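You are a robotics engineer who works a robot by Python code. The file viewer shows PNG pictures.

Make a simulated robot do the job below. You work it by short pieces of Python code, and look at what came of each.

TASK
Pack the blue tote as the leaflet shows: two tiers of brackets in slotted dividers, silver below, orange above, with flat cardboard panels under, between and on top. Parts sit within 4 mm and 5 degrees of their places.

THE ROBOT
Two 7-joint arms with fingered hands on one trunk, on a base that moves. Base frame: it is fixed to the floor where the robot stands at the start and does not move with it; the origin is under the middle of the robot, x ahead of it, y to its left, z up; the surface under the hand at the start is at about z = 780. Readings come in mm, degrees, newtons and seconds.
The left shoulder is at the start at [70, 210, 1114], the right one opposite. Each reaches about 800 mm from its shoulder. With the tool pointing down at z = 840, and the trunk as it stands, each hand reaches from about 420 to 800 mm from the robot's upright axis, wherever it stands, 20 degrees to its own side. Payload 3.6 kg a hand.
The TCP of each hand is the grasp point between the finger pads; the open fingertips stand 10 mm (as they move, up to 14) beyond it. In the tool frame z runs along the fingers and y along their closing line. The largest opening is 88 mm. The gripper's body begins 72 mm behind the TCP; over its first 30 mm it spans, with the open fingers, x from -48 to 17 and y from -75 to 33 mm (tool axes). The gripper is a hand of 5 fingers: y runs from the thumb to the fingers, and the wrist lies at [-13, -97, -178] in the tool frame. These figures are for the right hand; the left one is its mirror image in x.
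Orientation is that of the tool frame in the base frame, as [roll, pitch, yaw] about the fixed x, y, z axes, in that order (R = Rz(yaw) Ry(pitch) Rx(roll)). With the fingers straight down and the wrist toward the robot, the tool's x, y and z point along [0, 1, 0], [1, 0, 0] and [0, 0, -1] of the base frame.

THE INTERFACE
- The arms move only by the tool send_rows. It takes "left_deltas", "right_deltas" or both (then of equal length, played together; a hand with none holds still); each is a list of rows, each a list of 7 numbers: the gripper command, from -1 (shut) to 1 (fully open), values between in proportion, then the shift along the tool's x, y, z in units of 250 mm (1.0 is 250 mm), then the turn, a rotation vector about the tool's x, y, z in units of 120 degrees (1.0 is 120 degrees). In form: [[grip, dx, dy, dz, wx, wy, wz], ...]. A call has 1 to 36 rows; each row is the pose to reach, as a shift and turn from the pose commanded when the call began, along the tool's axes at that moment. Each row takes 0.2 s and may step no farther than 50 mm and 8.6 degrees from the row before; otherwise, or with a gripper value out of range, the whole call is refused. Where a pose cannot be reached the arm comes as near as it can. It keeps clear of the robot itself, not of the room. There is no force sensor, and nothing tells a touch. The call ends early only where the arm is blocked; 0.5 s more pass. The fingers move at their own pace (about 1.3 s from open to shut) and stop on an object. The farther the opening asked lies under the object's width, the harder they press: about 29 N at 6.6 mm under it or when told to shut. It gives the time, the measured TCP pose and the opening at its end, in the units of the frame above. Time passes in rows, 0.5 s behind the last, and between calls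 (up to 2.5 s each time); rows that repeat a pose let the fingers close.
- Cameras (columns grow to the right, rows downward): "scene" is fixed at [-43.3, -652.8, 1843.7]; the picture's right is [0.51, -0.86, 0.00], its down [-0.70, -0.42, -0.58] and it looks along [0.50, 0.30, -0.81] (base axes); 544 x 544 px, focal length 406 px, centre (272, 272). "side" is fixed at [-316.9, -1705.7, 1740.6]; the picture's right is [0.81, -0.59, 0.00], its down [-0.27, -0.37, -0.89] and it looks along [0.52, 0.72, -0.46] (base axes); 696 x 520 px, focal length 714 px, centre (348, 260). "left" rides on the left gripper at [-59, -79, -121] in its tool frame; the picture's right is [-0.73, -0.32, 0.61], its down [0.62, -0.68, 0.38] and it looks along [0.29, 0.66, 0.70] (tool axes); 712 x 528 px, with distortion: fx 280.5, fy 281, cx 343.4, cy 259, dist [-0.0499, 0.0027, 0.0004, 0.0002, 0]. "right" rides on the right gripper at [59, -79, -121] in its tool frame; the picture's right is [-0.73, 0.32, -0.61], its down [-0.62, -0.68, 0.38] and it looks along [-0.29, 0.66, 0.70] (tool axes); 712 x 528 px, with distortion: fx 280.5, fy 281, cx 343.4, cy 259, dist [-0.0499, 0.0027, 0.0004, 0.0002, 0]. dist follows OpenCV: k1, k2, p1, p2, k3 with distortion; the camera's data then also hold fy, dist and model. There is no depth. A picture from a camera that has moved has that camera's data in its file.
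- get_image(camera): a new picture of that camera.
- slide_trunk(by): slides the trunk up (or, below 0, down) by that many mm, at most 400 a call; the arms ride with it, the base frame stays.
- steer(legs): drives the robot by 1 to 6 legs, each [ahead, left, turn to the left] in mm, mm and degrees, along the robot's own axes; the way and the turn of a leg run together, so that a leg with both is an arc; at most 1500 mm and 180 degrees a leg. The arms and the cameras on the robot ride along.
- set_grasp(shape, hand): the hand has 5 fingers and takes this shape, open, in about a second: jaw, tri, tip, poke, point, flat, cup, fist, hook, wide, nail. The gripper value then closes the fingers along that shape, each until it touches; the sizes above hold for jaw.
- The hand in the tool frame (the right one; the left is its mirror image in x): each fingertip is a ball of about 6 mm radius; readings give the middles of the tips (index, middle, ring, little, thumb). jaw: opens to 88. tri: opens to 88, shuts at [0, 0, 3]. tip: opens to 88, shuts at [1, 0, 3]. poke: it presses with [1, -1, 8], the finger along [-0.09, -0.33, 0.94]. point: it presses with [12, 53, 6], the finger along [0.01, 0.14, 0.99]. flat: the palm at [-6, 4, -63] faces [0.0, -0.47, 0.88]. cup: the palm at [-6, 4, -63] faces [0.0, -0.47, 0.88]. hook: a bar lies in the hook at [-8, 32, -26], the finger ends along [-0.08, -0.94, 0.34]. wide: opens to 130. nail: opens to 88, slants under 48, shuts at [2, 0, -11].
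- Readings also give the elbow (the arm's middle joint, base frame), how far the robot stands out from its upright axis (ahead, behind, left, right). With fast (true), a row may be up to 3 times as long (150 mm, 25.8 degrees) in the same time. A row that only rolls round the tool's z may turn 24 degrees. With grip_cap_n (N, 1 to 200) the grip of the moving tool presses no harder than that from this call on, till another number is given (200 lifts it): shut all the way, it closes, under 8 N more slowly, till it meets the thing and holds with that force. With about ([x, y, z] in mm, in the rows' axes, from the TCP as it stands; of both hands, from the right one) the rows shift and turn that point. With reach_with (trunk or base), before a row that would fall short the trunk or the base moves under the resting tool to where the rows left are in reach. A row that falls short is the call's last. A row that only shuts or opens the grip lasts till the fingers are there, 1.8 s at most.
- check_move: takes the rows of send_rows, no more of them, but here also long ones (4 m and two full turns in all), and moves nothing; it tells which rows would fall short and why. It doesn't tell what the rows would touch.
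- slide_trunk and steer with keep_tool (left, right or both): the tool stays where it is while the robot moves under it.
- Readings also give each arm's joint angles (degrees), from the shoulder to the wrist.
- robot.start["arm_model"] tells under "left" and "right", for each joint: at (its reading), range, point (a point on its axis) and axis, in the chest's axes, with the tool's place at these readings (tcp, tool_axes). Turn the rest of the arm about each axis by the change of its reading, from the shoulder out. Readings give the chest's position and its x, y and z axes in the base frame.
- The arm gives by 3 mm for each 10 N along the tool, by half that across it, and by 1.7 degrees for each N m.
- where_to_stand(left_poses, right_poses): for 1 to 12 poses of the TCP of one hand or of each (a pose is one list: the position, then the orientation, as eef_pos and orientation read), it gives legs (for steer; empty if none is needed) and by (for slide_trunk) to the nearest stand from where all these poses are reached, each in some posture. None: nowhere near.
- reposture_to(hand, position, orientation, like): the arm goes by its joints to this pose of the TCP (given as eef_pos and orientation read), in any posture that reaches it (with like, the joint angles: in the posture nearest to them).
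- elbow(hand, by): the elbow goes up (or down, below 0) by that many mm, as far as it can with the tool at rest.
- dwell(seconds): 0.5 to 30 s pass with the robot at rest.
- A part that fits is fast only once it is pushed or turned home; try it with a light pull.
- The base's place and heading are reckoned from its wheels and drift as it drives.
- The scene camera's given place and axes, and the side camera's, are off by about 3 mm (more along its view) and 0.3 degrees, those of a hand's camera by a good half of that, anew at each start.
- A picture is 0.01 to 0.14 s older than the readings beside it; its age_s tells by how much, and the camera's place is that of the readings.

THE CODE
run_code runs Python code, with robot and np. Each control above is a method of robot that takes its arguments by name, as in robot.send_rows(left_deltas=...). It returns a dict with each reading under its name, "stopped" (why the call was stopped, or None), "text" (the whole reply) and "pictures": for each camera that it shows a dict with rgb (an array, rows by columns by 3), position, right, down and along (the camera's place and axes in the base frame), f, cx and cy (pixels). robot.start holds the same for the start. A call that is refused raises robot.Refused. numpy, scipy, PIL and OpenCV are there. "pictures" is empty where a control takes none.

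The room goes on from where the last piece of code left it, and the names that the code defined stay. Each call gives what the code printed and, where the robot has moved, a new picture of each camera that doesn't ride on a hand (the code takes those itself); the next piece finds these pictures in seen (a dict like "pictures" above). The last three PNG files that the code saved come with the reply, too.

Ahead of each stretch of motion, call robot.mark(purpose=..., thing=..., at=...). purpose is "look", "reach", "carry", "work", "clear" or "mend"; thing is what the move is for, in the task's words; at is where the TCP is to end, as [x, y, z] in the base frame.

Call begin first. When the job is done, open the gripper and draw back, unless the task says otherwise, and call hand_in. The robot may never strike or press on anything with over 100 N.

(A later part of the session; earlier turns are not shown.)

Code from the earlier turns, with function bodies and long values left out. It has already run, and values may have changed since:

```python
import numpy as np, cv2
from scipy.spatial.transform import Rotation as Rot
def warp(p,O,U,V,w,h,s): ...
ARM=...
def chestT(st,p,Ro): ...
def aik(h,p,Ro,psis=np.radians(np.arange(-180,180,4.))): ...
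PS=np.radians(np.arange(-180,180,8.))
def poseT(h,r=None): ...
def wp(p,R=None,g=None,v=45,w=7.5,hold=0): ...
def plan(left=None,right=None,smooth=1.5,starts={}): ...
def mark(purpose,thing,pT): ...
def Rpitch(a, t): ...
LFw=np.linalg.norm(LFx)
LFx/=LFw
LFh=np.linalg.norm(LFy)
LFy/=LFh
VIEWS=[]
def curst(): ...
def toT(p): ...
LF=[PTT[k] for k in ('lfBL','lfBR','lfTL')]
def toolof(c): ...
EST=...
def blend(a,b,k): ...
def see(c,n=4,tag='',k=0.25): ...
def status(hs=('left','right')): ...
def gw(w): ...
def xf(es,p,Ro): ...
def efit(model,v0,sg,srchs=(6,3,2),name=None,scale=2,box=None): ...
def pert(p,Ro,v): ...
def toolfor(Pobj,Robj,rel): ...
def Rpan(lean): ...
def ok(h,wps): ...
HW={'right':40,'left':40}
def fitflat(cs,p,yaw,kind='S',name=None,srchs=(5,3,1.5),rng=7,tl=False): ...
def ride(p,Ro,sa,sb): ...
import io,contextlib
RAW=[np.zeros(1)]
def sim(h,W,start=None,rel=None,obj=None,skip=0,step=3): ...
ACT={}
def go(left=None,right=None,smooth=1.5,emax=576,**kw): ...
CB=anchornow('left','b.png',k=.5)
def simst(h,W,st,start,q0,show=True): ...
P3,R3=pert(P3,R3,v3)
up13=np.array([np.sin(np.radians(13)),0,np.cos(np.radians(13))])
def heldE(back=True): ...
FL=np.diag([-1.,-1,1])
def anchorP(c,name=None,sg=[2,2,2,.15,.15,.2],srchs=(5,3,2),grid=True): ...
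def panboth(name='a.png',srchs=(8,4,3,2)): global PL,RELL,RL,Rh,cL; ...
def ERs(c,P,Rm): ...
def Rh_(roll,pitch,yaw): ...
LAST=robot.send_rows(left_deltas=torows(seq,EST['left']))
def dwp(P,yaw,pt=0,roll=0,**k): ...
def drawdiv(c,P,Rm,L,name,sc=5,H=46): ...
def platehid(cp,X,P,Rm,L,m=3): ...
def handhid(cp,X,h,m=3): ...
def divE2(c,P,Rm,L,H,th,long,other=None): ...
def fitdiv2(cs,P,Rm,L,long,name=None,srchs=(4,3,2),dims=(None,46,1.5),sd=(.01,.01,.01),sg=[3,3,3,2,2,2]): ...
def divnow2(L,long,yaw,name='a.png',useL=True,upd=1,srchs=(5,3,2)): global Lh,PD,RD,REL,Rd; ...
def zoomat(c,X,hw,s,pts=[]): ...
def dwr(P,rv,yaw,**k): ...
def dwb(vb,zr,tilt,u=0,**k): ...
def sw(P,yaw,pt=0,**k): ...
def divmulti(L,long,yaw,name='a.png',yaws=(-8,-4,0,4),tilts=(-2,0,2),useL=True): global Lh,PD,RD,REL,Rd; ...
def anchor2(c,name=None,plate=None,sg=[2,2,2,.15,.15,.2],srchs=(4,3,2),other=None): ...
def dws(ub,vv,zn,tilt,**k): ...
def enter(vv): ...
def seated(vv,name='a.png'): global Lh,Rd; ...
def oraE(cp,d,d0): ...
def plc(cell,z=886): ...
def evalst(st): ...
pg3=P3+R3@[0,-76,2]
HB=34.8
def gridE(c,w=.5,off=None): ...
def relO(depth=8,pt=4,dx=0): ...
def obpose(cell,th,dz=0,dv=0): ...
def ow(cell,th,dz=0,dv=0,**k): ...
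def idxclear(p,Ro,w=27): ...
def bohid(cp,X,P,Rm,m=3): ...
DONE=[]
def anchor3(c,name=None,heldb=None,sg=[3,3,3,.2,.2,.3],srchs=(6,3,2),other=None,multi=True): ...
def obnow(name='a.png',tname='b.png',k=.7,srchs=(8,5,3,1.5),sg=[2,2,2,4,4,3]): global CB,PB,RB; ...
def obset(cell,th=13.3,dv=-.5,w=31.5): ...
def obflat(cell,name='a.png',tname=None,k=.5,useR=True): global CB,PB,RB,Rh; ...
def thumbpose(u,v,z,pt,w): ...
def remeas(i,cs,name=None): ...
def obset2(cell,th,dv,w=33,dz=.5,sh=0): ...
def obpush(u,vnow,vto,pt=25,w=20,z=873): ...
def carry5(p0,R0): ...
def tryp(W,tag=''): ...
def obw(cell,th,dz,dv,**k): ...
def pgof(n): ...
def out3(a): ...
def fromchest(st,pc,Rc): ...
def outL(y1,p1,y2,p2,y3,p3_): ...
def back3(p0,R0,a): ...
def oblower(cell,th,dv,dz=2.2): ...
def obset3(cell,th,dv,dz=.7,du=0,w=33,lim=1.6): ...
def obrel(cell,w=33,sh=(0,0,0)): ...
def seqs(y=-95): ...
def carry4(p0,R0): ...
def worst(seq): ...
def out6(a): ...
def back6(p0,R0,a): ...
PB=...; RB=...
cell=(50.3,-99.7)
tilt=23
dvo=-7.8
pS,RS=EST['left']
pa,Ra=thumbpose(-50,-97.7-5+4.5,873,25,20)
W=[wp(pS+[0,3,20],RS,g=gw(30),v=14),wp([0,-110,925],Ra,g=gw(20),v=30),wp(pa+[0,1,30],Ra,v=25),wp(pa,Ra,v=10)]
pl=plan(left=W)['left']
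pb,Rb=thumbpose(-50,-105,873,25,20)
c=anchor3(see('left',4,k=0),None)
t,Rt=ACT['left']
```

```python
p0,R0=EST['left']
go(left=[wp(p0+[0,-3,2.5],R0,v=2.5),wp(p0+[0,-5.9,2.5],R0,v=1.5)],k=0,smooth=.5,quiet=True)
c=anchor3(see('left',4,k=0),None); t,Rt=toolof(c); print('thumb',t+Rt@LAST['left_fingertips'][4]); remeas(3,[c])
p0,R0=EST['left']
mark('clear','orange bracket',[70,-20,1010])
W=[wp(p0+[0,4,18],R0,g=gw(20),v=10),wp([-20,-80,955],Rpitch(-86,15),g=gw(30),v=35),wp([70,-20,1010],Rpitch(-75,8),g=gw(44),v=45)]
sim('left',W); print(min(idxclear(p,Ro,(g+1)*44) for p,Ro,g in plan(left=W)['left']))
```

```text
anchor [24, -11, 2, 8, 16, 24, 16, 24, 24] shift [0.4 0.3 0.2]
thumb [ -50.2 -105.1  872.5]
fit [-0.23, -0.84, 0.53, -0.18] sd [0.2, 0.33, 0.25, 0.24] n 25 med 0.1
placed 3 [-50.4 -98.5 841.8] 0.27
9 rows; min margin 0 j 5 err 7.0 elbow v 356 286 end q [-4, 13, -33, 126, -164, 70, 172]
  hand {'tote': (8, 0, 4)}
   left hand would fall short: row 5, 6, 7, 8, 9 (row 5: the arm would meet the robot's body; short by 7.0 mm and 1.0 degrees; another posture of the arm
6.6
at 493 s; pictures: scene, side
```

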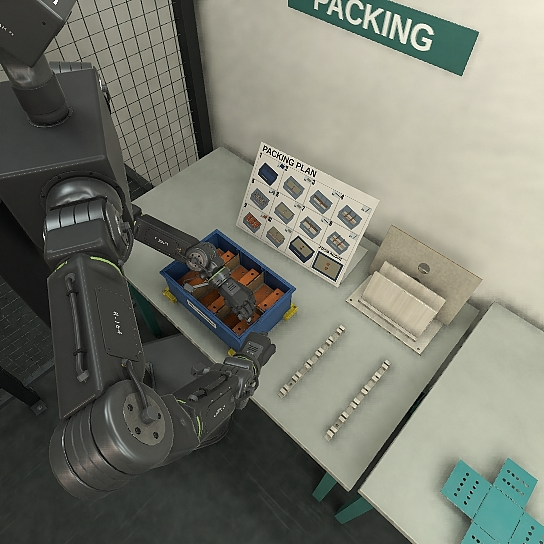

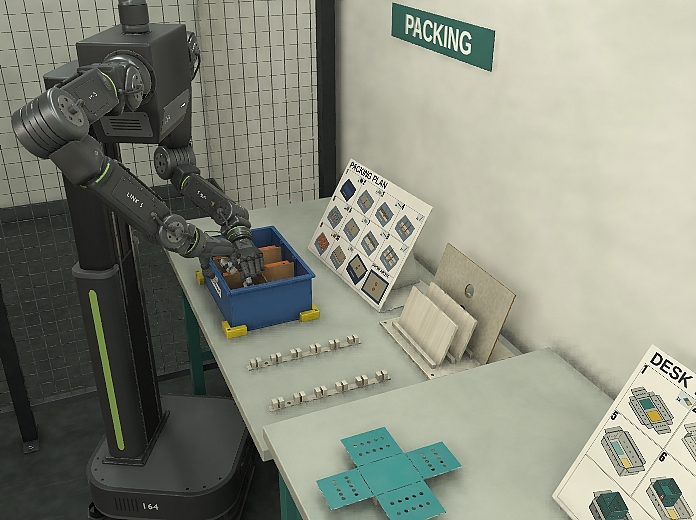

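```python
c=anchor3(see('left',8,k=0),'b.png'); t,Rt=toolof(c); print('thumb',t+Rt@LAST['left_fingertips'][4],LAST['left_fingertips'][4],LAST['left_width'])
P0,R0_=DONE[3]
for dv in (0,-2,-4):
    P_,R_=fitflat([c],P0+[0,dv,-.2],-90,'O',rng=0,srchs=(3,2,1.5),name='a.png'); print(np.round(P_+R_@[0,-26.5,HB],1))
status(['left'])
p0,R0=EST['left']
for tail in ([wp([10,-90,935],Rpitch(-90,20),v=30),wp([110,-40,975],Rpitch(-88,10))],[wp([-20,-100,925],Rpitch(-92,22),v=30),wp([90,-70,960],Rpitch(-92,14))],[wp([-10,-105,925],Rpitch(-92,24),v=30),wp([130,-60,985],Rpitch(-92,20))]):
    W=[wp(p0+[0,4,18],R0,g=gw(20),v=10)]+tail; tryp(W); print(ok('left',W))
```

```text
anchor [24, -11, 2, 7, 16, 24, 16, 24, 24] shift [0.4 0.3 0.2]
thumb [ -50.2 -105.1  872.5] [-0.3, -17.2, 3.7] 21.0
fit [-0.21, -0.89, 0.25] sd [0.08, 0.11, 0.21] n 25 med 0.13
[-50.3 -98.6 841.8]
fit [-0.2, 1.1, 0.24] sd [0.08, 0.11, 0.19] n 26 med 0.12
[-50.3 -98.6 841.8]
fit [-0.2, 3.1, 0.23] sd [0.08, 0.11, 0.19] n 26 med 0.12
[-50.3 -98.6 841.8]
left est [ -50.5 -119.5  883. ] read-est [0.3 0.9 1.7] [0.04, -0.17, -0.03] w 21.0 q [-10, 2, -43, 91, -150, 25, 138] elb [-118.  318. 1074.]
t 492.6 chest [-247.  160. 1380.] stopped None
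 9 margin 11 j 5 err 0.3 elb 333 maxstep 7 end [2, 11, -27, 110, -147, 65, 150]
('every row is in reach', 9)
 8 margin 12 j 5 err 0.3 elb 328 maxstep 6 end [3, 10, -32, 105, -143, 58, 146]
('every row is in reach', 8)
 9 margin 12 j 5 err 0.3 elb 346 maxstep 4 end [7, 17, -31, 105, -131, 52, 143]
('every row is in reach', 9)
at 493 s; pictures: scene, side, b.png, a.png
```

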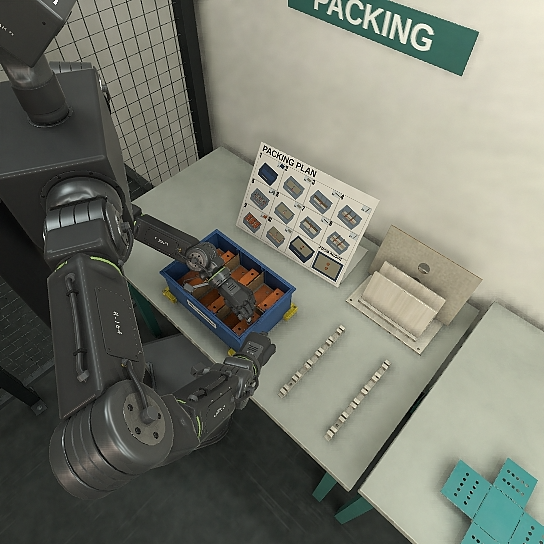

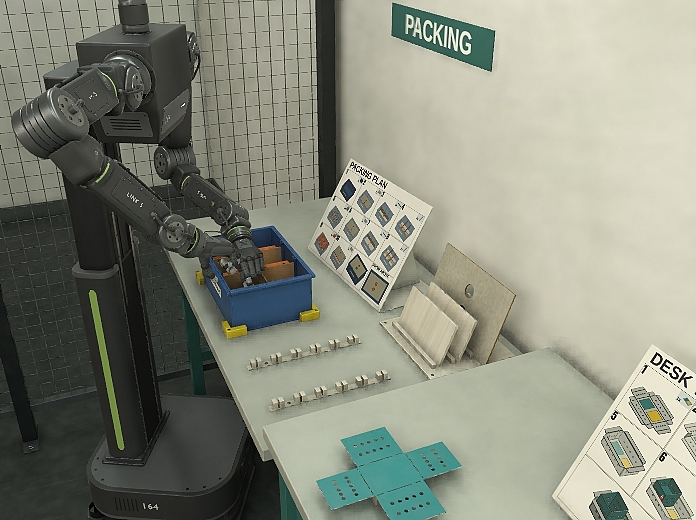

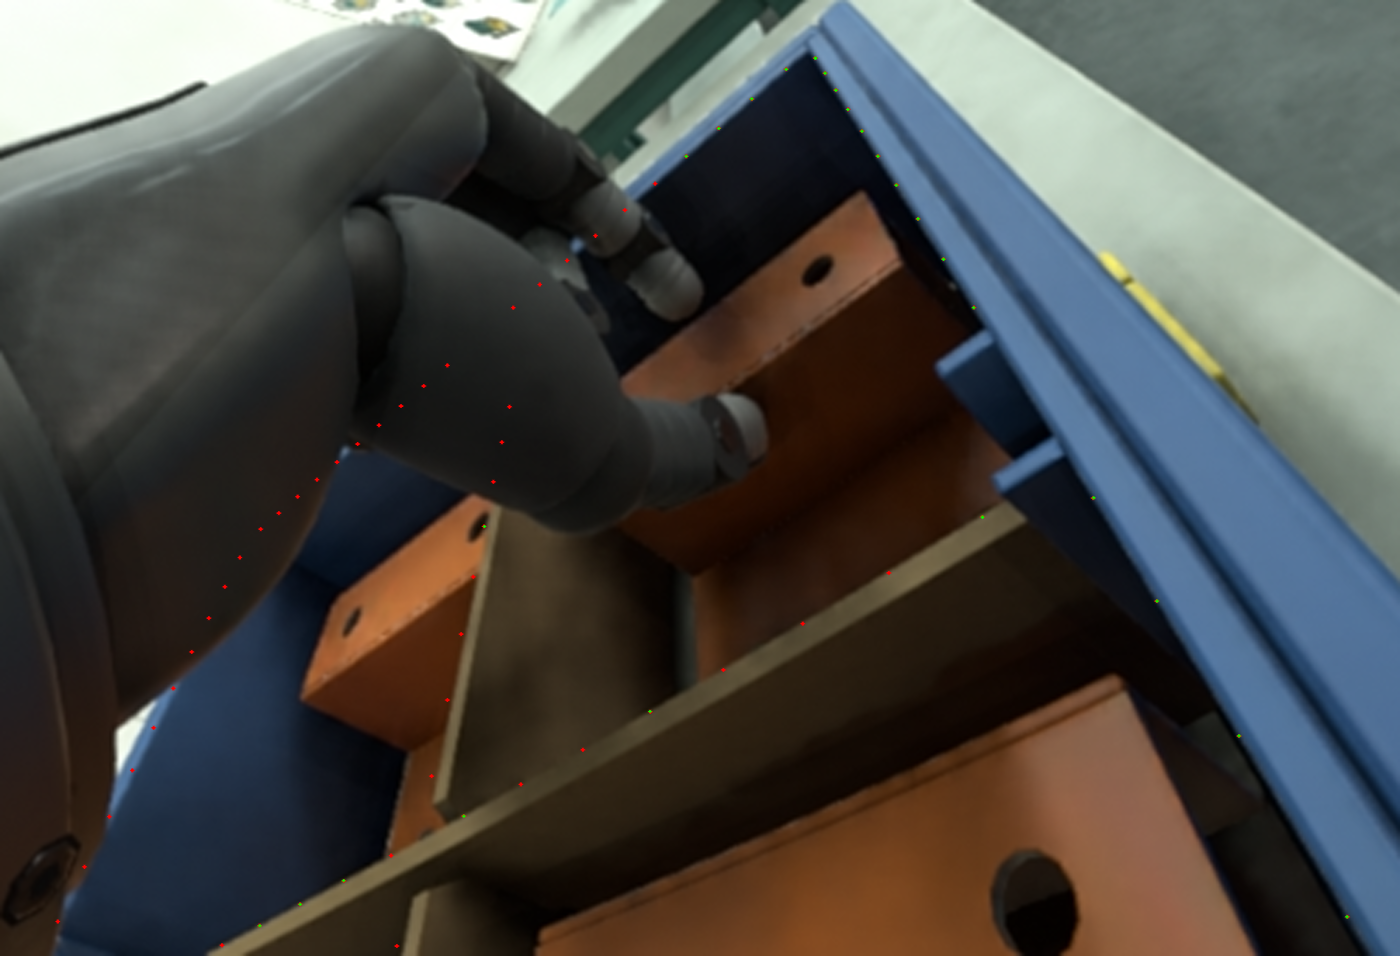

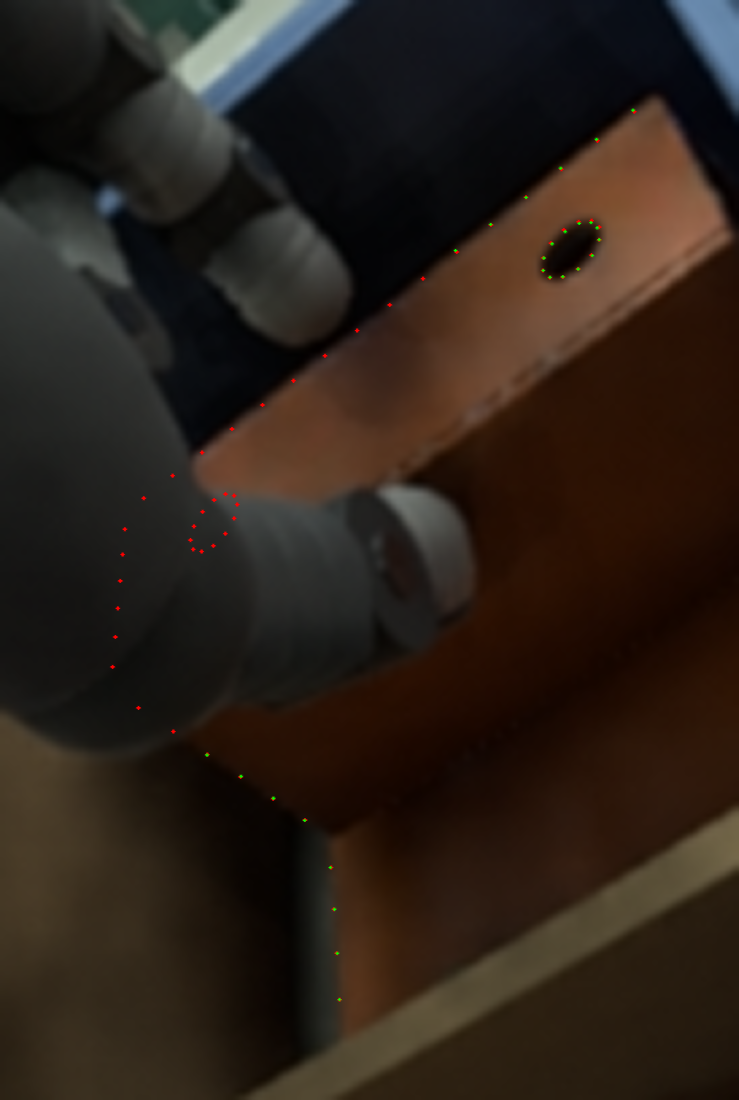

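```python
p0,R0=EST['left']
mark('work','orange bracket',p0+[0,-1.8,0])
go(left=[wp(p0+[0,-1.8,0],R0,v=1,hold=1)],k=0,smooth=.01,quiet=True)
c=anchor3(see('left',4,k=0),None); t,Rt=toolof(c); print('thumb',t+Rt@LAST['left_fingertips'][4]); DONE[3]=remeas(3,[c])
p0,R0=EST['left']
mark('clear','orange bracket',[120,-20,990])
W=[wp(p0+[0,5,18],R0,g=gw(20),v=10),wp([-10,-100,930],Rpitch(-92,24),v=30),wp([120,-20,990],Rpitch(-88,14),g=gw(44))]
tryp(W); print(min(idxclear(p,Ro,(g+1)*44) for p,Ro,g in plan(left=W)['left']))
go(left=W,k=0)
c=anchor3(see('left',6,k=0),'b.png'); EST['left']=toolof(c)
for i in range(6):
    try: remeas(i,[c])
    except Exception as ex: print(i,ex)
```

```text
anchor [22, -2, 2, -9, 13, 16, 14, 22, 16] shift [1.1 0.  0.3]
thumb [ -49.6 -107.3  872.8]
fit [0.14, -2.78, 0.22, -0.12] sd [0.19, 0.32, 0.21, 0.23] n 26 med 0.13
placed 3 [ -49.9 -100.5  841.9] -0.04
 9 margin 12 j 5 err 0.3 elb 365 maxstep 6 end [1, 18, -26, 114, -140, 61, 150]
5.1
left est [120. -20. 990.] read-est [-0.1  2.5  1.3] [0.0, -0.1, 0.33] w 41.6 q [0, 18, -26, 116, -140, 60, 151] elb [ -21.  372. 1086.]
t 495.6 chest [-246.  160. 1380.] stopped None
anchor [63, 63, 63, 63, 63, 63, 63, 63, 63] shift [-1.   1.9 -0.1]
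fit [0.0, 0.0, 0.0, 0.0] sd [4.0, 4.0, 4.0, 1.5] n 1 med 0.0
placed 0 [-49.5  98.6 842.5] -0.9
fit [-0.27, 0.09, 0.06, 1.92] sd [0.1, 0.08, 0.13, 0.81] n 29 med 0.2
placed 1 [ 48.7 100.7 843.6] 1.02
fit [-0.18, -1.01, 0.16, -0.42] sd [0.16, 0.21, 0.13, 0.38] n 39 med 0.16
placed 2 [-48.8  -0.7 842. ] -1.18
fit [0.65, 0.75, -0.33, 0.96] sd [0.23, 0.34, 0.13, 0.36] n 67 med 0.1
placed 3 [-49.1 -99.7 842.8] -0.36
fit [-0.14, 0.47, 0.08, 0.21] sd [0.05, 0.08, 0.07, 0.18] n 108 med 0.14
placed 4 [ 50.9   0.6 841.9] 0.37
fit [0.16, 0.41, 0.22, 0.64] sd [0.08, 0.34, 0.19, 0.35] n 80 med 0.28
placed 5 [ 50.  -98.8 842.4] 0.07
at 496 s; pictures: scene, side, b.png
```

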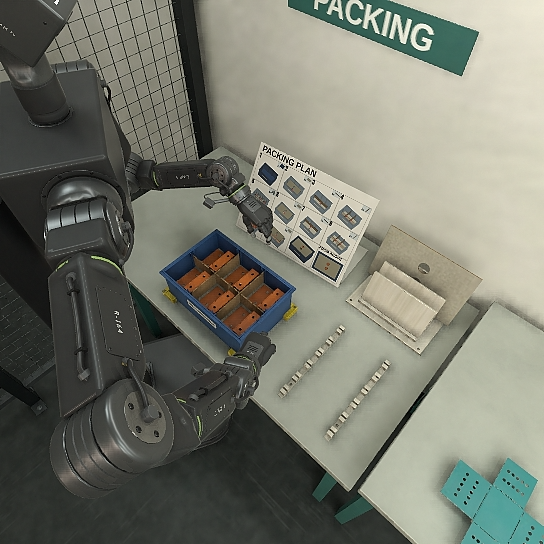

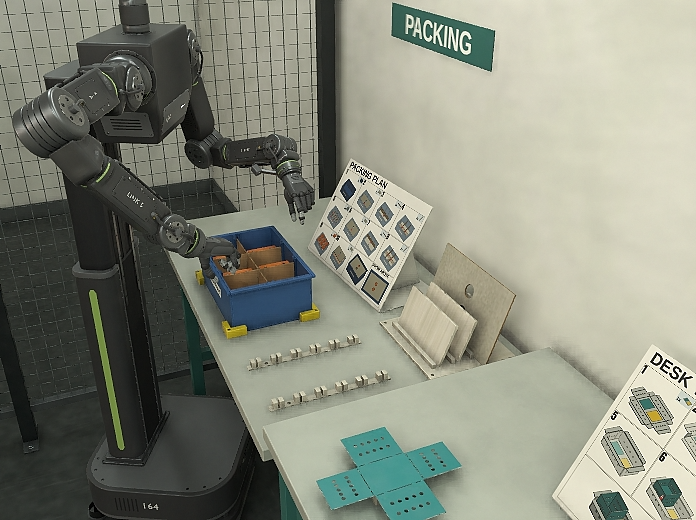

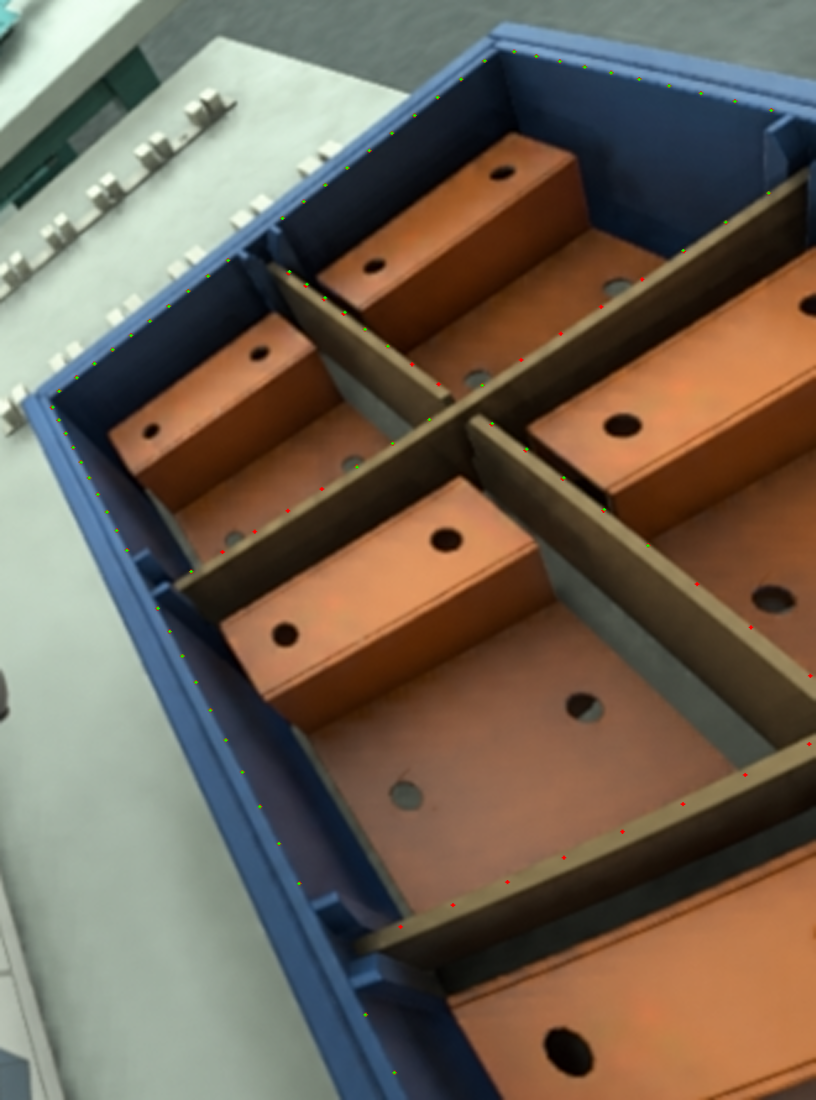

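```python
from PIL import Image
q=toT(VIEWS[1])
im=warp(q,LF[0]+LFy*LFh,LFx,-LFy,LFw,LFh,3)
Image.fromarray(np.clip(im,0,255).astype(np.uint8)).save('a.png')
for i,v in enumerate(VIEWS[22:30],22): print(i,v['cam'],np.round(toolof(toT(v))[0]))
ims=[np.clip(VIEWS[i]['rgb'],0,255).astype(np.uint8) for i in range(22,30) if VIEWS[i]['cam'] in('left','right')]
while len(ims)%2: ims.append(ims[-1]*0)
Image.fromarray(np.vstack([np.hstack(ims[i:i+2]) for i in range(0,len(ims),2)])).save('b.png')
```

```text
22 right [ -0.   2. 905.]
23 left [ 24. 270. 980.]
24 right [ -0.   2. 905.]
25 left [ 24. 270. 980.]
26 right [ -2.  -1. 843.]
27 left [ 24. 270. 980.]
28 right [ -3.  -1. 784.]
29 right [ -5.  -5. 855.]
at 496 s; pictures: a.png
```

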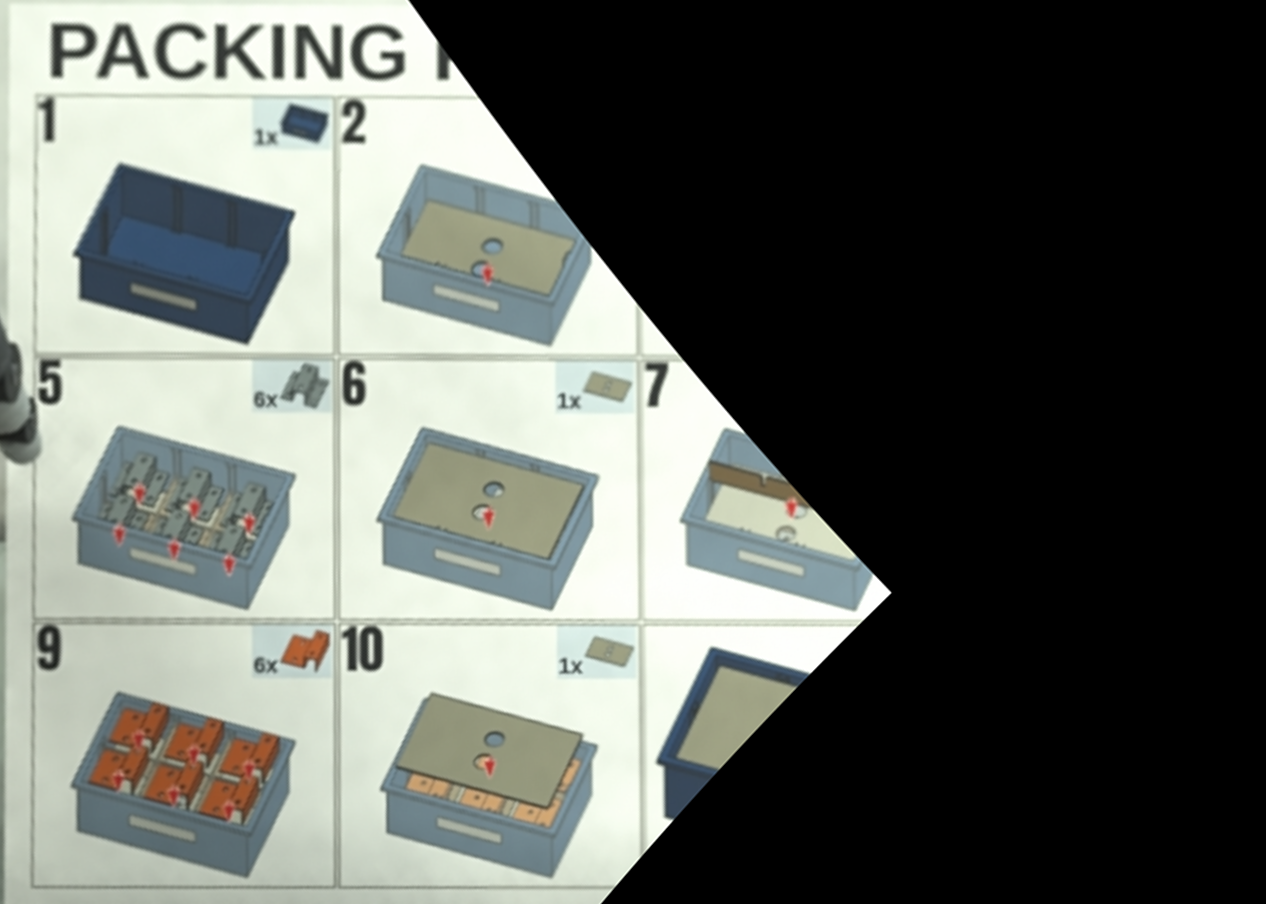

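```python
for i in range(11,23):
    v=VIEWS[i]; t,Rt=toolof(toT(v)); print(i,v['cam'],v['tag'],np.round(t),np.round(Rt[:,2],2))
ims=[np.clip(VIEWS[i]['rgb'],0,255).astype(np.uint8) for i in (16,19,20,21,22,28)]
Image.fromarray(np.vstack([np.hstack(ims[i:i+2]) for i in range(0,len(ims),2)])).save('c.png')
```

```text
11 right close p1 [ 285. -384.  887.] [ 0.9  0.  -0.3]
12 right gripped [ 301. -383.  878.] [ 0.9  0.  -0.3]
13 right lifted [ 307. -384.  903.] [ 0.9  0.  -0.3]
14 left  [ 26. 268. 981.] [ 0.1 -0.2 -1. ]
Traceback (most recent call last):
  File "code284", line 2, in <module>
    v=VIEWS[i]; t,Rt=toolof(toT(v)); print(i,v['cam'],v['tag'],np.round(t),np.round(Rt[:,2],2))
                     ~~~~~~^^^^^^^^
  File "code34", line 11, in toolof
    h=c['cam']; Ro=Rot.from_matrix(Rof(c).T@MNT[h][1].T).as_matrix(); return c['position']-Ro@MNT[h][0],Ro
                                            ~~~^^^
KeyError: 'side'
at 496 s; pictures: none, as the robot has not moved
```

```python
ims=[np.clip(VIEWS[i]['rgb'],0,255).astype(np.uint8) for i in (16,19,20,21,22,28)]
Image.fromarray(np.vstack([np.hstack(ims[i:i+2]) for i in range(0,len(ims),2)])).save('c.png')
L=[]
for i,v in enumerate(VIEWS):
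    if v['cam'] in('left','right') and 'pose' in v:
        t,Rt=toolof(toT(v)) if v['TH']!=18 else (np.zeros(3),np.eye(3))
        if 95<i<135: print(i,v['cam'],np.round(t).astype(int).tolist(),np.round(Rt[:,2],2).tolist())
```

```text
96 left [128, 281, 857] [-0.0, -0.05, -1.0]
97 left [131, 279, 833] [-0.0, -0.05, -1.0]
98 left [-48, -99, 936] [-0.0, -0.07, -1.0]
99 left [-47, -102, 820] [-0.05, -0.05, -1.0]
100 left [-47, -102, 820] [-0.05, -0.05, -1.0]
101 right [-10, -267, 1007] [0.18, 0.19, -0.96]
102 left [-49, -101, 815] [-0.05, -0.04, -1.0]
103 left [-40, -89, 954] [-0.05, -0.04, -1.0]
104 left [247, 291, 860] [0.14, -0.05, -0.99]
105 left [49, -100, 938] [0.14, -0.05, -0.99]
106 left [49, -102, 822] [0.12, -0.05, -0.99]
107 left [45, -88, 954] [0.13, -0.04, -0.99]
108 left [138, 309, 876] [-0.0, 0.05, -1.0]
109 left [132, 401, 853] [-0.01, 0.05, -1.0]
110 left [-49, 0, 937] [-0.0, 0.05, -1.0]
111 left [-50, -4, 819] [0.01, 0.02, -1.0]
112 left [-49, 99, 849] [0.0, 0.08, -1.0]
113 right [-10, -267, 1007] [0.18, 0.19, -0.96]
114 left [-50, 99, 814] [0.0, 0.08, -1.0]
115 right [-11, -268, 1008] [0.19, 0.19, -0.96]
116 right [-11, -268, 1008] [0.19, 0.19, -0.96]
117 right [-11, -268, 1008] [0.19, 0.19, -0.96]
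118 left [-26, 105, 955] [-0.0, 0.08, -1.0]
119 right [-11, -268, 1008] [0.19, 0.19, -0.96]
120 left [363, 502, 853] [0.0, -0.05, -1.0]
121 left [46, -1, 936] [0.0, 0.05, -1.0]
122 left [48, -2, 820] [0.03, 0.01, -1.0]
123 left [49, 23, 972] [0.03, 0.03, -1.0]
124 right [-11, -268, 1008] [0.19, 0.19, -0.96]
125 right [164, -264, 1008] [0.07, 0.26, -0.96]
126 left [76, 18, 971] [0.01, 0.04, -1.0]
127 right [388, -387, 994] [-0.14, -0.0, -0.99]
128 left [81, -11, 1065] [0.74, -0.0, -0.67]
129 right [404, -387, 1071] [-0.14, 0.0, -0.99]
130 right [180, -7, 1081] [-0.55, 0.01, -0.84]
131 left [81, -10, 1065] [0.74, -0.01, -0.67]
132 left [128, -9, 1022] [0.76, 0.02, -0.65]
133 right [180, -7, 1081] [-0.55, 0.01, -0.84]
134 left [129, -11, 1023] [0.76, 0.02, -0.65]
at 496 s; pictures: c.png
```

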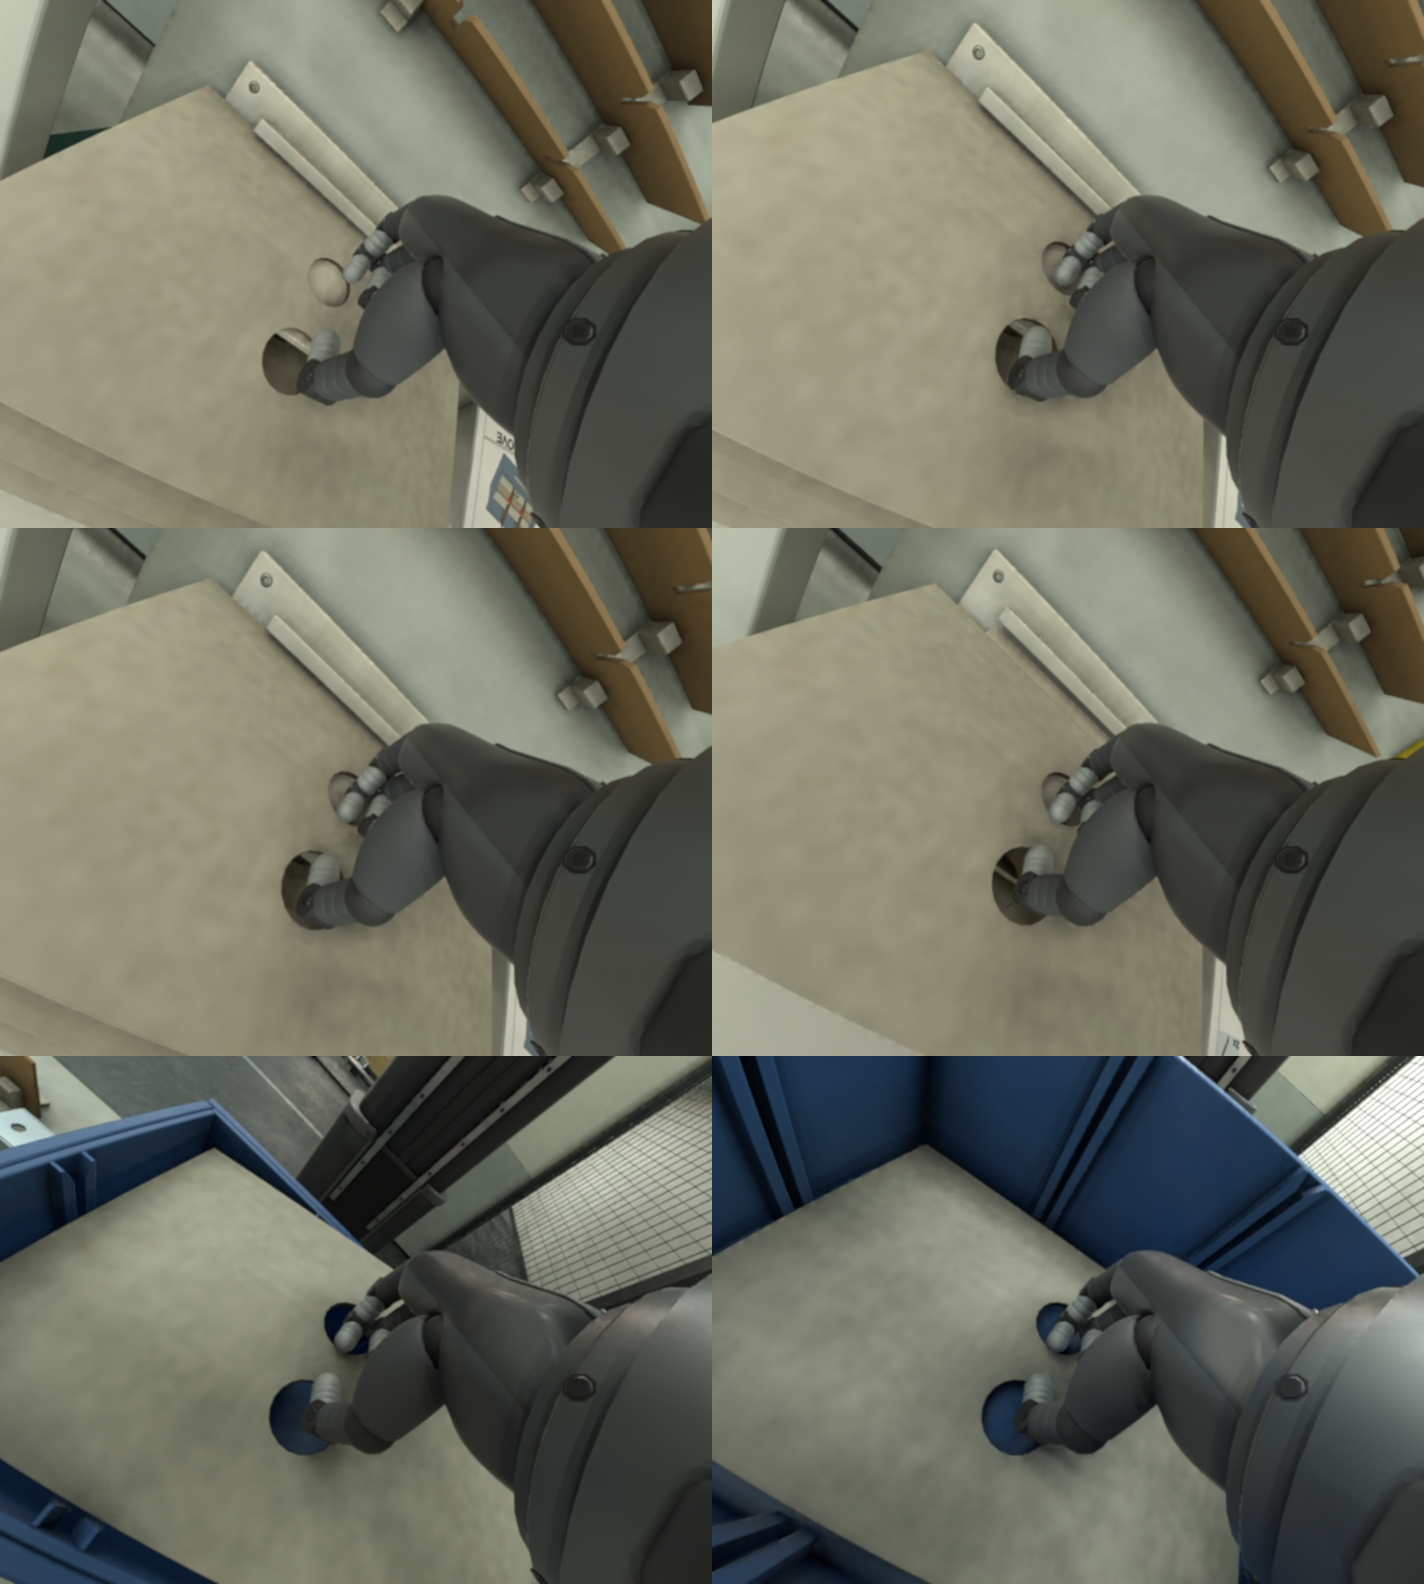

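```python
def fitold(i,z0,name=None):
    c=toT(VIEWS[i]); t,Rt=toolof(c); E=heldE(0); o=[]
    for dz in (-6,-3,0,3,6):
        p0=t+Rt@[0,0,z0+dz]; R0=Rt@FL
        with contextlib.redirect_stdout(io.StringIO()): v=efit(lambda v:[(c,xf(E[4:],*pert(p0,R0,v)))],[0]*6,[3,3,3,1,1,1],srchs=(12,6,3))
        p1,R1=pert(p0,R0,v)
        with contextlib.redirect_stdout(io.StringIO()): v=efit(lambda v:[(c,xf(E,*pert(p1,R1,v)))],[0]*6,[3,3,3,3,3,3],srchs=(16,8,4,2))
        o.append((int((np.abs(RAW[0])<1.).sum()),pert(p1,R1,v)))
    n,(p,Rm)=max(o,key=lambda a:a[0])
    with contextlib.redirect_stdout(io.StringIO()): efit(lambda v:[(c,xf(E,*pert(p,Rm,v)))],[0]*6,[.1]*6,srchs=(2,),name=name)
    print(i,n,np.round(Rt.T@(p-t),1),np.round(np.degrees(Rot.from_matrix(Rt.T@Rm@FL).as_rotvec()),1))
for i in (16,19,20,21,22,26,28): fitold(i,{16:12}.get(i,-5),{20:'a.png',22:'b.png'}.get(i))
```

```text
16 58 [-0.5 -0.1 17.1] [0.1 0.1 0.1]
19 40 [ 0.7 -2.  -9.4] [ 1.2 -0.2 -0.1]
20 61 [ 0.6 -4.5 -9.9] [ 0.1 -0.4 -0.7]
21 32 [  1.   -3.7 -12.2] [-0.3 -1.6  2.8]
22 33 [ 1.  -2.1 -5.5] [2.4 0.9 0.2]
26 24 [-0.1 -3.8 -1.8] [-1.1 -3.9  3.7]
28 31 [ 0.2 -2.5 -0.8] [-6.  -5.4  0.4]
at 496 s; pictures: a.png, b.png
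```

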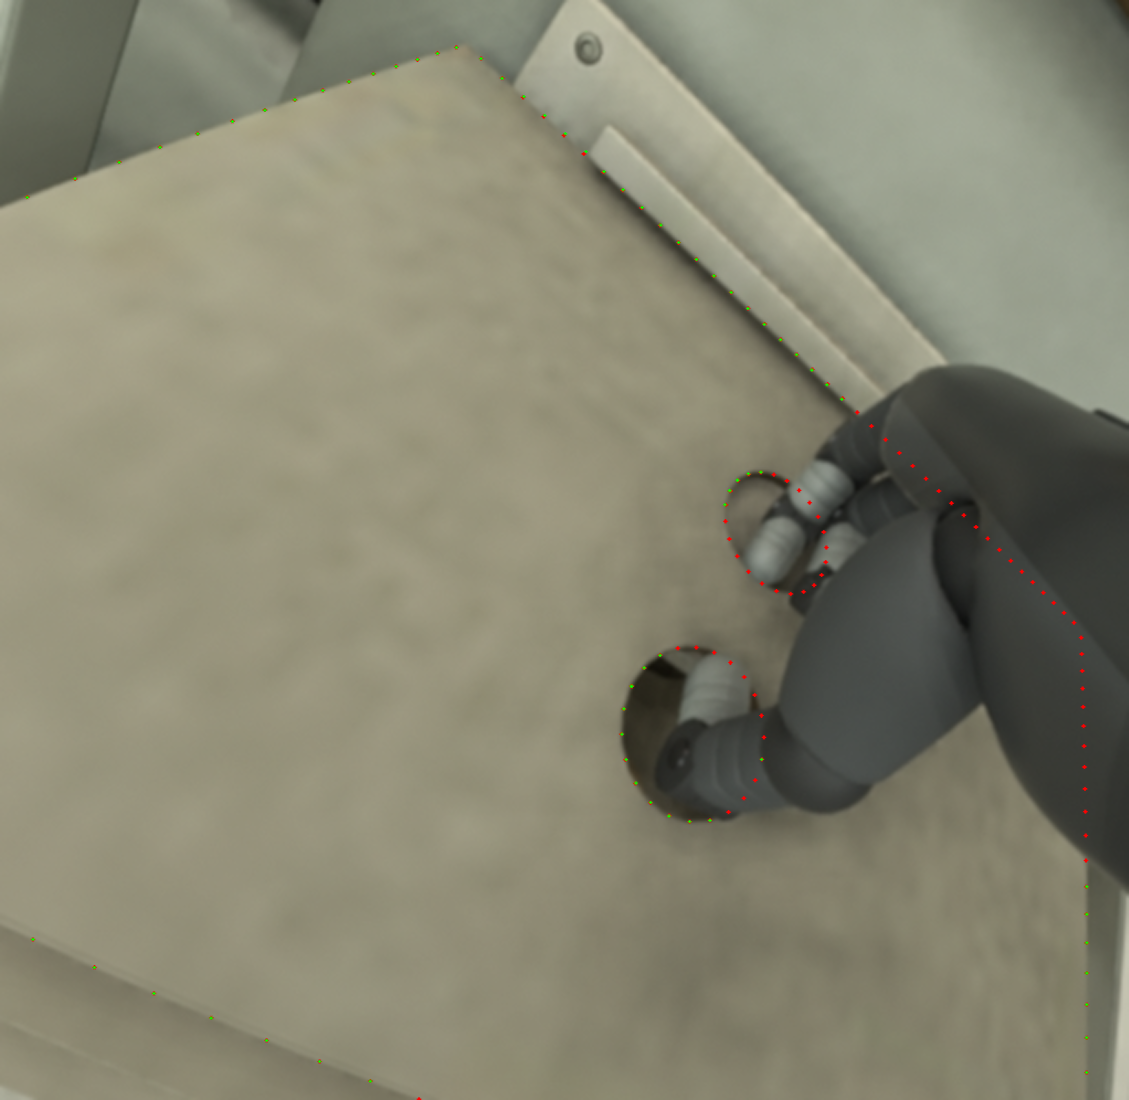

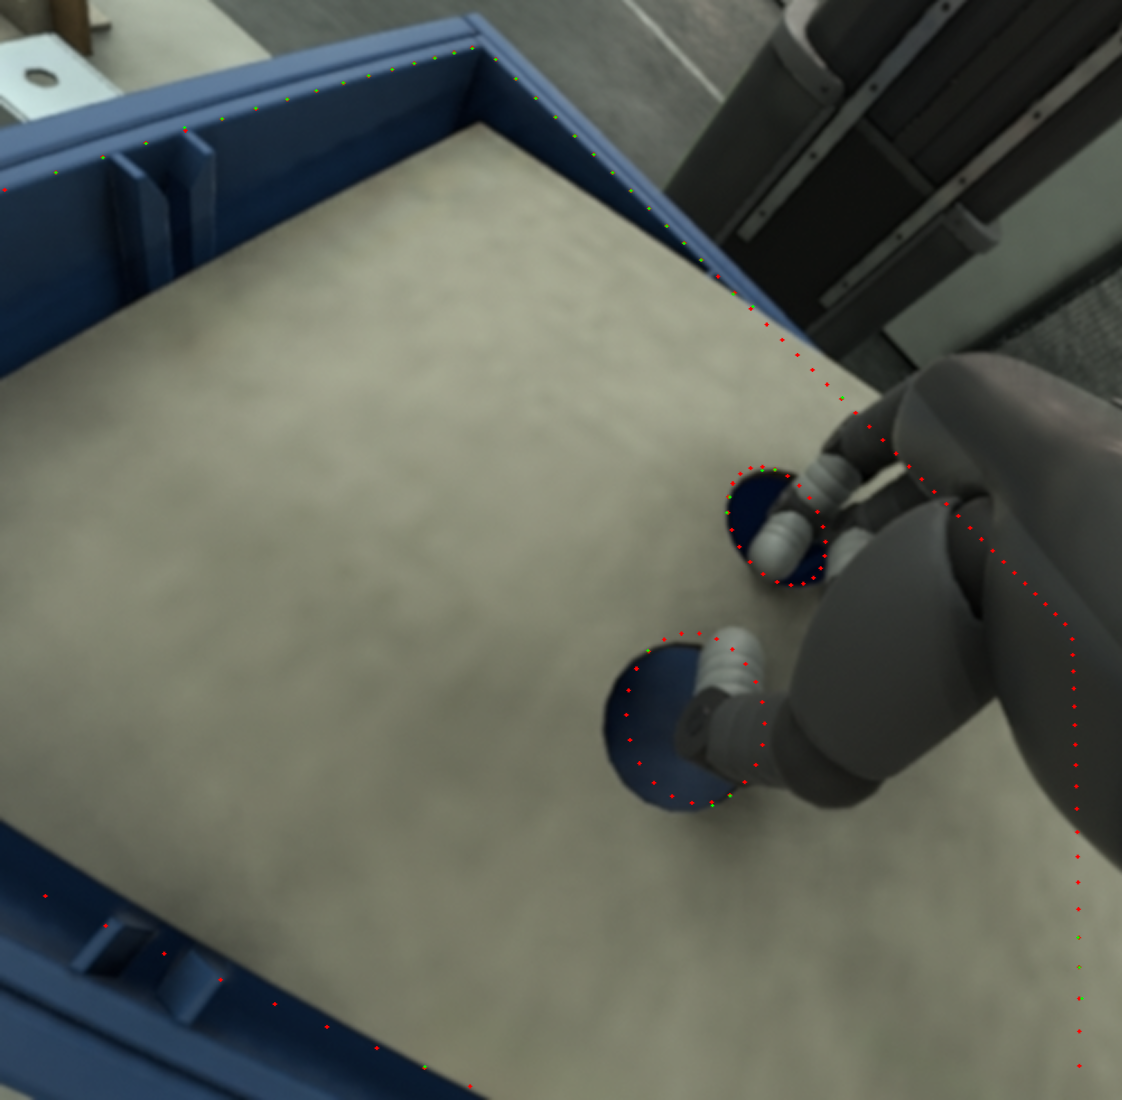

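```python
stC=(-238,-18,3,1380); stD=curst()
EST['right']=poseT('right')
eR=ride(*EST['right'],stD,stC); eL=ride(*EST['left'],stD,stC); print(np.round(eR[0]),np.round(eL[0]))
Rg0=Rpitch(0,-9.5); RELP=(Rg0.T@(P3-pg3),Rg0.T@R3); print(RELP[0])
def hinge(lean,uh=-90,dz=0,v=0):
    Rm=Rpan(lean); return np.array([uh,v,889.3+dz])-Rm@[0,92,4],Rm
def hw(lean,uh=-90,dz=0,v=0,**k): return wp(*toolfor(*hinge(lean,uh,dz,v),RELP),**k)
def ballpose(tilt_,r,pitch,w,v=0,uh=-93):
    a=np.radians(tilt_); B=np.array([uh+r*np.cos(a)+6.5*np.sin(a),v,889.3+r*np.sin(a)-6.5*np.cos(a)]); Ro=Rpitch(0,pitch); return B-Ro@[0,w/2+6.5,3.7],Ro
S={}
S['rack']=[wp([200,-300,1060],Rpitch(25,-8)),wp(pg3+[12,0,48],Rg0),wp(pg3,Rg0)]
S['lift']=[wp(pg3+122*np.array(up13),Rg0)]
for lean in (30,36,42):
    S['carry']=[wp([345,-380,1080],Rpitch(0,-12)),wp([230,-260,1095],Rpitch(0,-18)),hw(lean,-40,45,-20),hw(lean,-84,22),hw(lean,-90,0)]
    S['lower']=[wp(*ballpose(42,177,-(lean-12),24)),wp(*ballpose(25,180,-22,40)),wp(*ballpose(9,180,-17,50)),wp(*ballpose(9,200,-12,50))]
    e=eR; q=LAST['right_joint angles']; print('lean',lean)
    for k,W in S.items():
        print('  ',k,end=' '); e,q,m,pl=simst('right',W,stC,e,q); print('       at',np.round(e[0]))
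for Wl in ([wp([80,200,995],Rpitch(-75,10)),wp([0,275,985],Rpitch(-90,12))],[wp([90,200,995],Rpitch(-70,10)),wp([30,285,985],Rpitch(-80,15))]):
    simst('left',Wl,stC,eL,LAST['left_joint angles'])
```

```text
[  70. -304. 1000.] [166.  27. 990.]
[  0.2 -15.1  74.5]
lean 30
   rack right 13 rows; margin 17 j 4 row 12 err 0.3 dq 20 elb v -328 -528 end [56, 26, -36, 20, 53, -46, -15]
       at [ 427. -389.  949.]
   lift right 5 rows; margin 18 j 6 row 4 err 0.1 dq 6 elb v -334 -356 end [63, 32, -38, 35, 50, -63, -5]
       at [ 454. -389. 1068.]
   carry right 17 rows; margin 0 j 6 row 5 err 0.2 dq 17 elb v -204 -477 end [89, 4, -124, 135, 52, -81, 142]
       at [  -8.   -0. 1036.]
   lower right 6 rows; margin 1 j 6 row 0 err 0.2 dq 6 elb v -207 -220 end [79, 4, -135, 113, 35, -72, 137]
       at [ 76.   0. 924.]
lean 36
   rack right 13 rows; margin 17 j 4 row 12 err 0.3 dq 20 elb v -328 -528 end [56, 26, -36, 20, 53, -46, -15]
       at [ 427. -389.  949.]
   lift right 5 rows; margin 18 j 6 row 4 err 0.1 dq 6 elb v -334 -356 end [63, 32, -38, 35, 50, -63, -5]
       at [ 454. -389. 1068.]
   carry right 16 rows; margin 0 j 6 row 4 err 0.3 dq 18 elb v -252 -477 end [81, 13, -117, 131, 54, -81, 128]
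       at [   7.   -0. 1026.]
   lower right 5 rows; margin 0 j 6 row 0 err 0.2 dq 7 elb v -238 -253 end [72, 10, -128, 113, 32, -77, 129]
       at [ 76.   0. 924.]
lean 42
   rack right 13 rows; margin 17 j 4 row 12 err 0.3 dq 20 elb v -328 -528 end [56, 26, -36, 20, 53, -46, -15]
       at [ 427. -389.  949.]
   lift right 5 rows; margin 18 j 6 row 4 err 0.1 dq 6 elb v -334 -356 end [63, 32, -38, 35, 50, -63, -5]
       at [ 454. -389. 1068.]
   carry right 16 rows; margin 0 j 6 row 4 err 0.2 dq 18 elb v -280 -477 end [74, 19, -111, 125, 58, -81, 115]
       at [  21.   -0. 1015.]
   lower right 5 rows; margin 0 j 6 row 0 err 0.2 dq 9 elb v -257 -279 end [67, 14, -122, 113, 29, -80, 123]
       at [ 76.   0. 924.]
left 9 rows; margin 12 j 6 row 8 err 0.0 dq 11 elb v 456 293 end [-35, 58, 6, 114, -77, 69, 88]
left 9 rows; margin 14 j 6 row 8 err 0.0 dq 12 elb v 445 292 end [-32, 55, 8, 110, -75, 67, 91]
at 496 s; pictures: none, as the robot has not moved
```

```python
def best(h,p,Ro,st):
    pc,Rc=chestT(st,np.array(p,float),Ro); q,el,ps=aik(h,pc,Rc,PS)
    if not len(q): return 'none'
    r=ARM[h]['rng']; m=np.minimum(q-r[:,0],r[:,1]-q).min(1); k=np.where((q[:,5]<0)&(q[:,4]>-60))[0]
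    if not len(k): return 'none'
    i=k[m[k].argmax()]; return int(m[i]),np.round(q[i]).astype(int).tolist(),np.round(el[i]).astype(int).tolist()
for st in [stC,(-238,-18,3,1400),(-238,-80,3,1400),(-300,-18,3,1400),(-238,-18,15,1400)]:
    print(st)
    for nm,(p,Ro) in {'rack':(pg3,Rg0),'lift':(pg3+122*np.array(up13),Rg0),'via':([230,-260,1095],Rpitch(0,-12)),'h24 up':toolfor(*hinge(24,-60,40),RELP),'h24':toolfor(*hinge(24),RELP),'h30':toolfor(*hinge(30),RELP),'h36':toolfor(*hinge(36),RELP),'b42':ballpose(42,177,-18,24),'b9':ballpose(9,180,-17,50)}.items():
        print('   ',nm,best('right',p,Ro,st))
print(LAST['trunk travel left (down, up)'])
```

```text
(-238, -18, 3, 1380)
    rack (16, [70, 28, -125, 19, 138, -34, -17], [329, -330, -111])
    lift (32, [82, 37, -106, 35, 104, -46, -1], [326, -371, -43])
    via (20, [106, 65, -127, 121, 59, -56, 70], [218, -477, 24])
    h24 up (3, [126, -18, -131, 140, 62, -52, 165], [309, -92, 154])
    h24 (5, [103, -13, -131, 139, 54, -74, 163], [358, -115, 48])
    h30 (8, [108, -11, -134, 135, 56, -60, 158], [357, -127, 72])
    h36 (13, [102, -1, -133, 131, 60, -59, 143], [372, -180, 42])
    b42 (12, [99, -4, -135, 130, 52, -66, 149], [373, -167, 28])
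    b9 (11, [78, 5, -134, 114, 39, -70, 134], [364, -216, -85])
(-238, -18, 3, 1400)
    rack none
    lift (28, [82, 34, -114, 30, 114, -43, -5], [332, -359, -51])
    via (22, [101, 65, -125, 119, 55, -55, 71], [221, -476, 12])
    h24 up (5, [117, -15, -132, 138, 58, -59, 163], [335, -106, 116])
    h24 (7, [100, -15, -134, 136, 51, -73, 164], [359, -109, 32])
    h30 (11, [100, -8, -135, 133, 53, -66, 154], [369, -146, 31])
    h36 (15, [94, 2, -131, 128, 56, -64, 139], [376, -199, 0])
    b42 (10, [91, 0, -134, 127, 48, -70, 145], [376, -188, -13])
    b9 (11, [75, 5, -135, 110, 37, -68, 135], [360, -213, -98])
(-238, -80, 3, 1400)
    rack (28, [68, 28, -111, 30, 105, -31, 6], [329, -328, -113])
    lift (37, [82, 35, -107, 44, 94, -43, 14], [331, -362, -47])
    via (21, [98, 55, -122, 120, 54, -59, 82], [267, -444, 12])
    h24 up (8, [106, -15, -123, 127, 65, -70, 150], [352, -108, 66])
    h24 (4, [95, -18, -127, 125, 58, -77, 155], [353, -91, 9])
    h30 (10, [95, -12, -127, 122, 60, -69, 146], [364, -120, 7])
    h36 (15, [94, -8, -127, 118, 64, -63, 137], [370, -143, 1])
    b42 (12, [91, -10, -130, 117, 56, -69, 142], [367, -133, -11])
    b9 (13, [75, -6, -133, 101, 45, -67, 134], [356, -153, -96])
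(-300, -18, 3, 1400)
    rack none
    lift none
    via (28, [96, 58, -119, 105, 63, -52, 62], [255, -454, 7])
    h24 up (12, [111, -1, -133, 131, 58, -61, 144], [361, -179, 93])
    h24 (11, [100, -3, -134, 131, 50, -69, 149], [372, -169, 35])
    h30 (13, [95, 6, -130, 126, 54, -67, 134], [376, -218, 6])
    h36 (17, [94, 9, -129, 120, 61, -61, 124], [375, -234, 1])
    b42 (15, [91, 7, -131, 119, 51, -66, 130], [376, -226, -11])
    b9 (17, [75, 9, -130, 102, 41, -63, 121], [360, -237, -96])
(-238, -18, 15, 1400)
    rack (39, [62, 53, -100, 41, 104, -29, 0], [249, -436, -103])
    lift (39, [79, 61, -102, 52, 96, -42, 8], [240, -461, -40])
    via (16, [47, 88, -70, 127, 51, -61, 66], [104, -514, -19])
    h24 up none
    h24 (0, [-50, -22, -39, 142, -50, -79, 18], [-128, -76, -196])
    h30 (4, [99, -1, -139, 139, 49, -69, 166], [374, -181, 25])
    h36 (8, [93, 11, -135, 136, 50, -67, 150], [374, -248, -4])
    b42 (6, [91, 9, -137, 134, 44, -74, 155], [375, -234, -18])
    b9 (9, [74, 15, -137, 117, 33, -72, 143], [353, -268, -101])
[-916.0, 24.0]
at 496 s; pictures: none, as the robot has not moved
```

```python
K={'rack':(pg3,Rg0),'h36up':toolfor(*hinge(36,-70,35),RELP),'h36':toolfor(*hinge(36),RELP),'b42':ballpose(42,177,-20,24),'b9':ballpose(9,180,-17,50)}
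out=[]
for u in (-240,-265,-290):
  for v in (-20,-80,-140):
    for hd in (-8,3,14):
        st=(u,v,hd,1380); r=[best('right',*K[k],st) for k in K]
        if all(x!='none' for x in r): out.append((min(x[0] for x in r),st,[x[0] for x in r]))
for o in sorted(out,reverse=True)[:8]: print(o)
```

```text
(14, (-290, -140, 14, 1380), [30, 21, 18, 17, 14])
(13, (-265, -140, 14, 1380), [46, 20, 17, 14, 13])
(12, (-240, -80, 3, 1380), [34, 16, 16, 13, 12])
(12, (-240, -140, 14, 1380), [45, 17, 16, 12, 12])
(11, (-240, -20, 3, 1380), [11, 12, 13, 12, 11])
(11, (-265, -80, 14, 1380), [40, 18, 16, 13, 11])
(9, (-240, -80, 14, 1380), [47, 15, 15, 13, 9])
(9, (-265, -140, 3, 1380), [16, 13, 12, 9, 11])
at 496 s; pictures: none, as the robot has not moved
```

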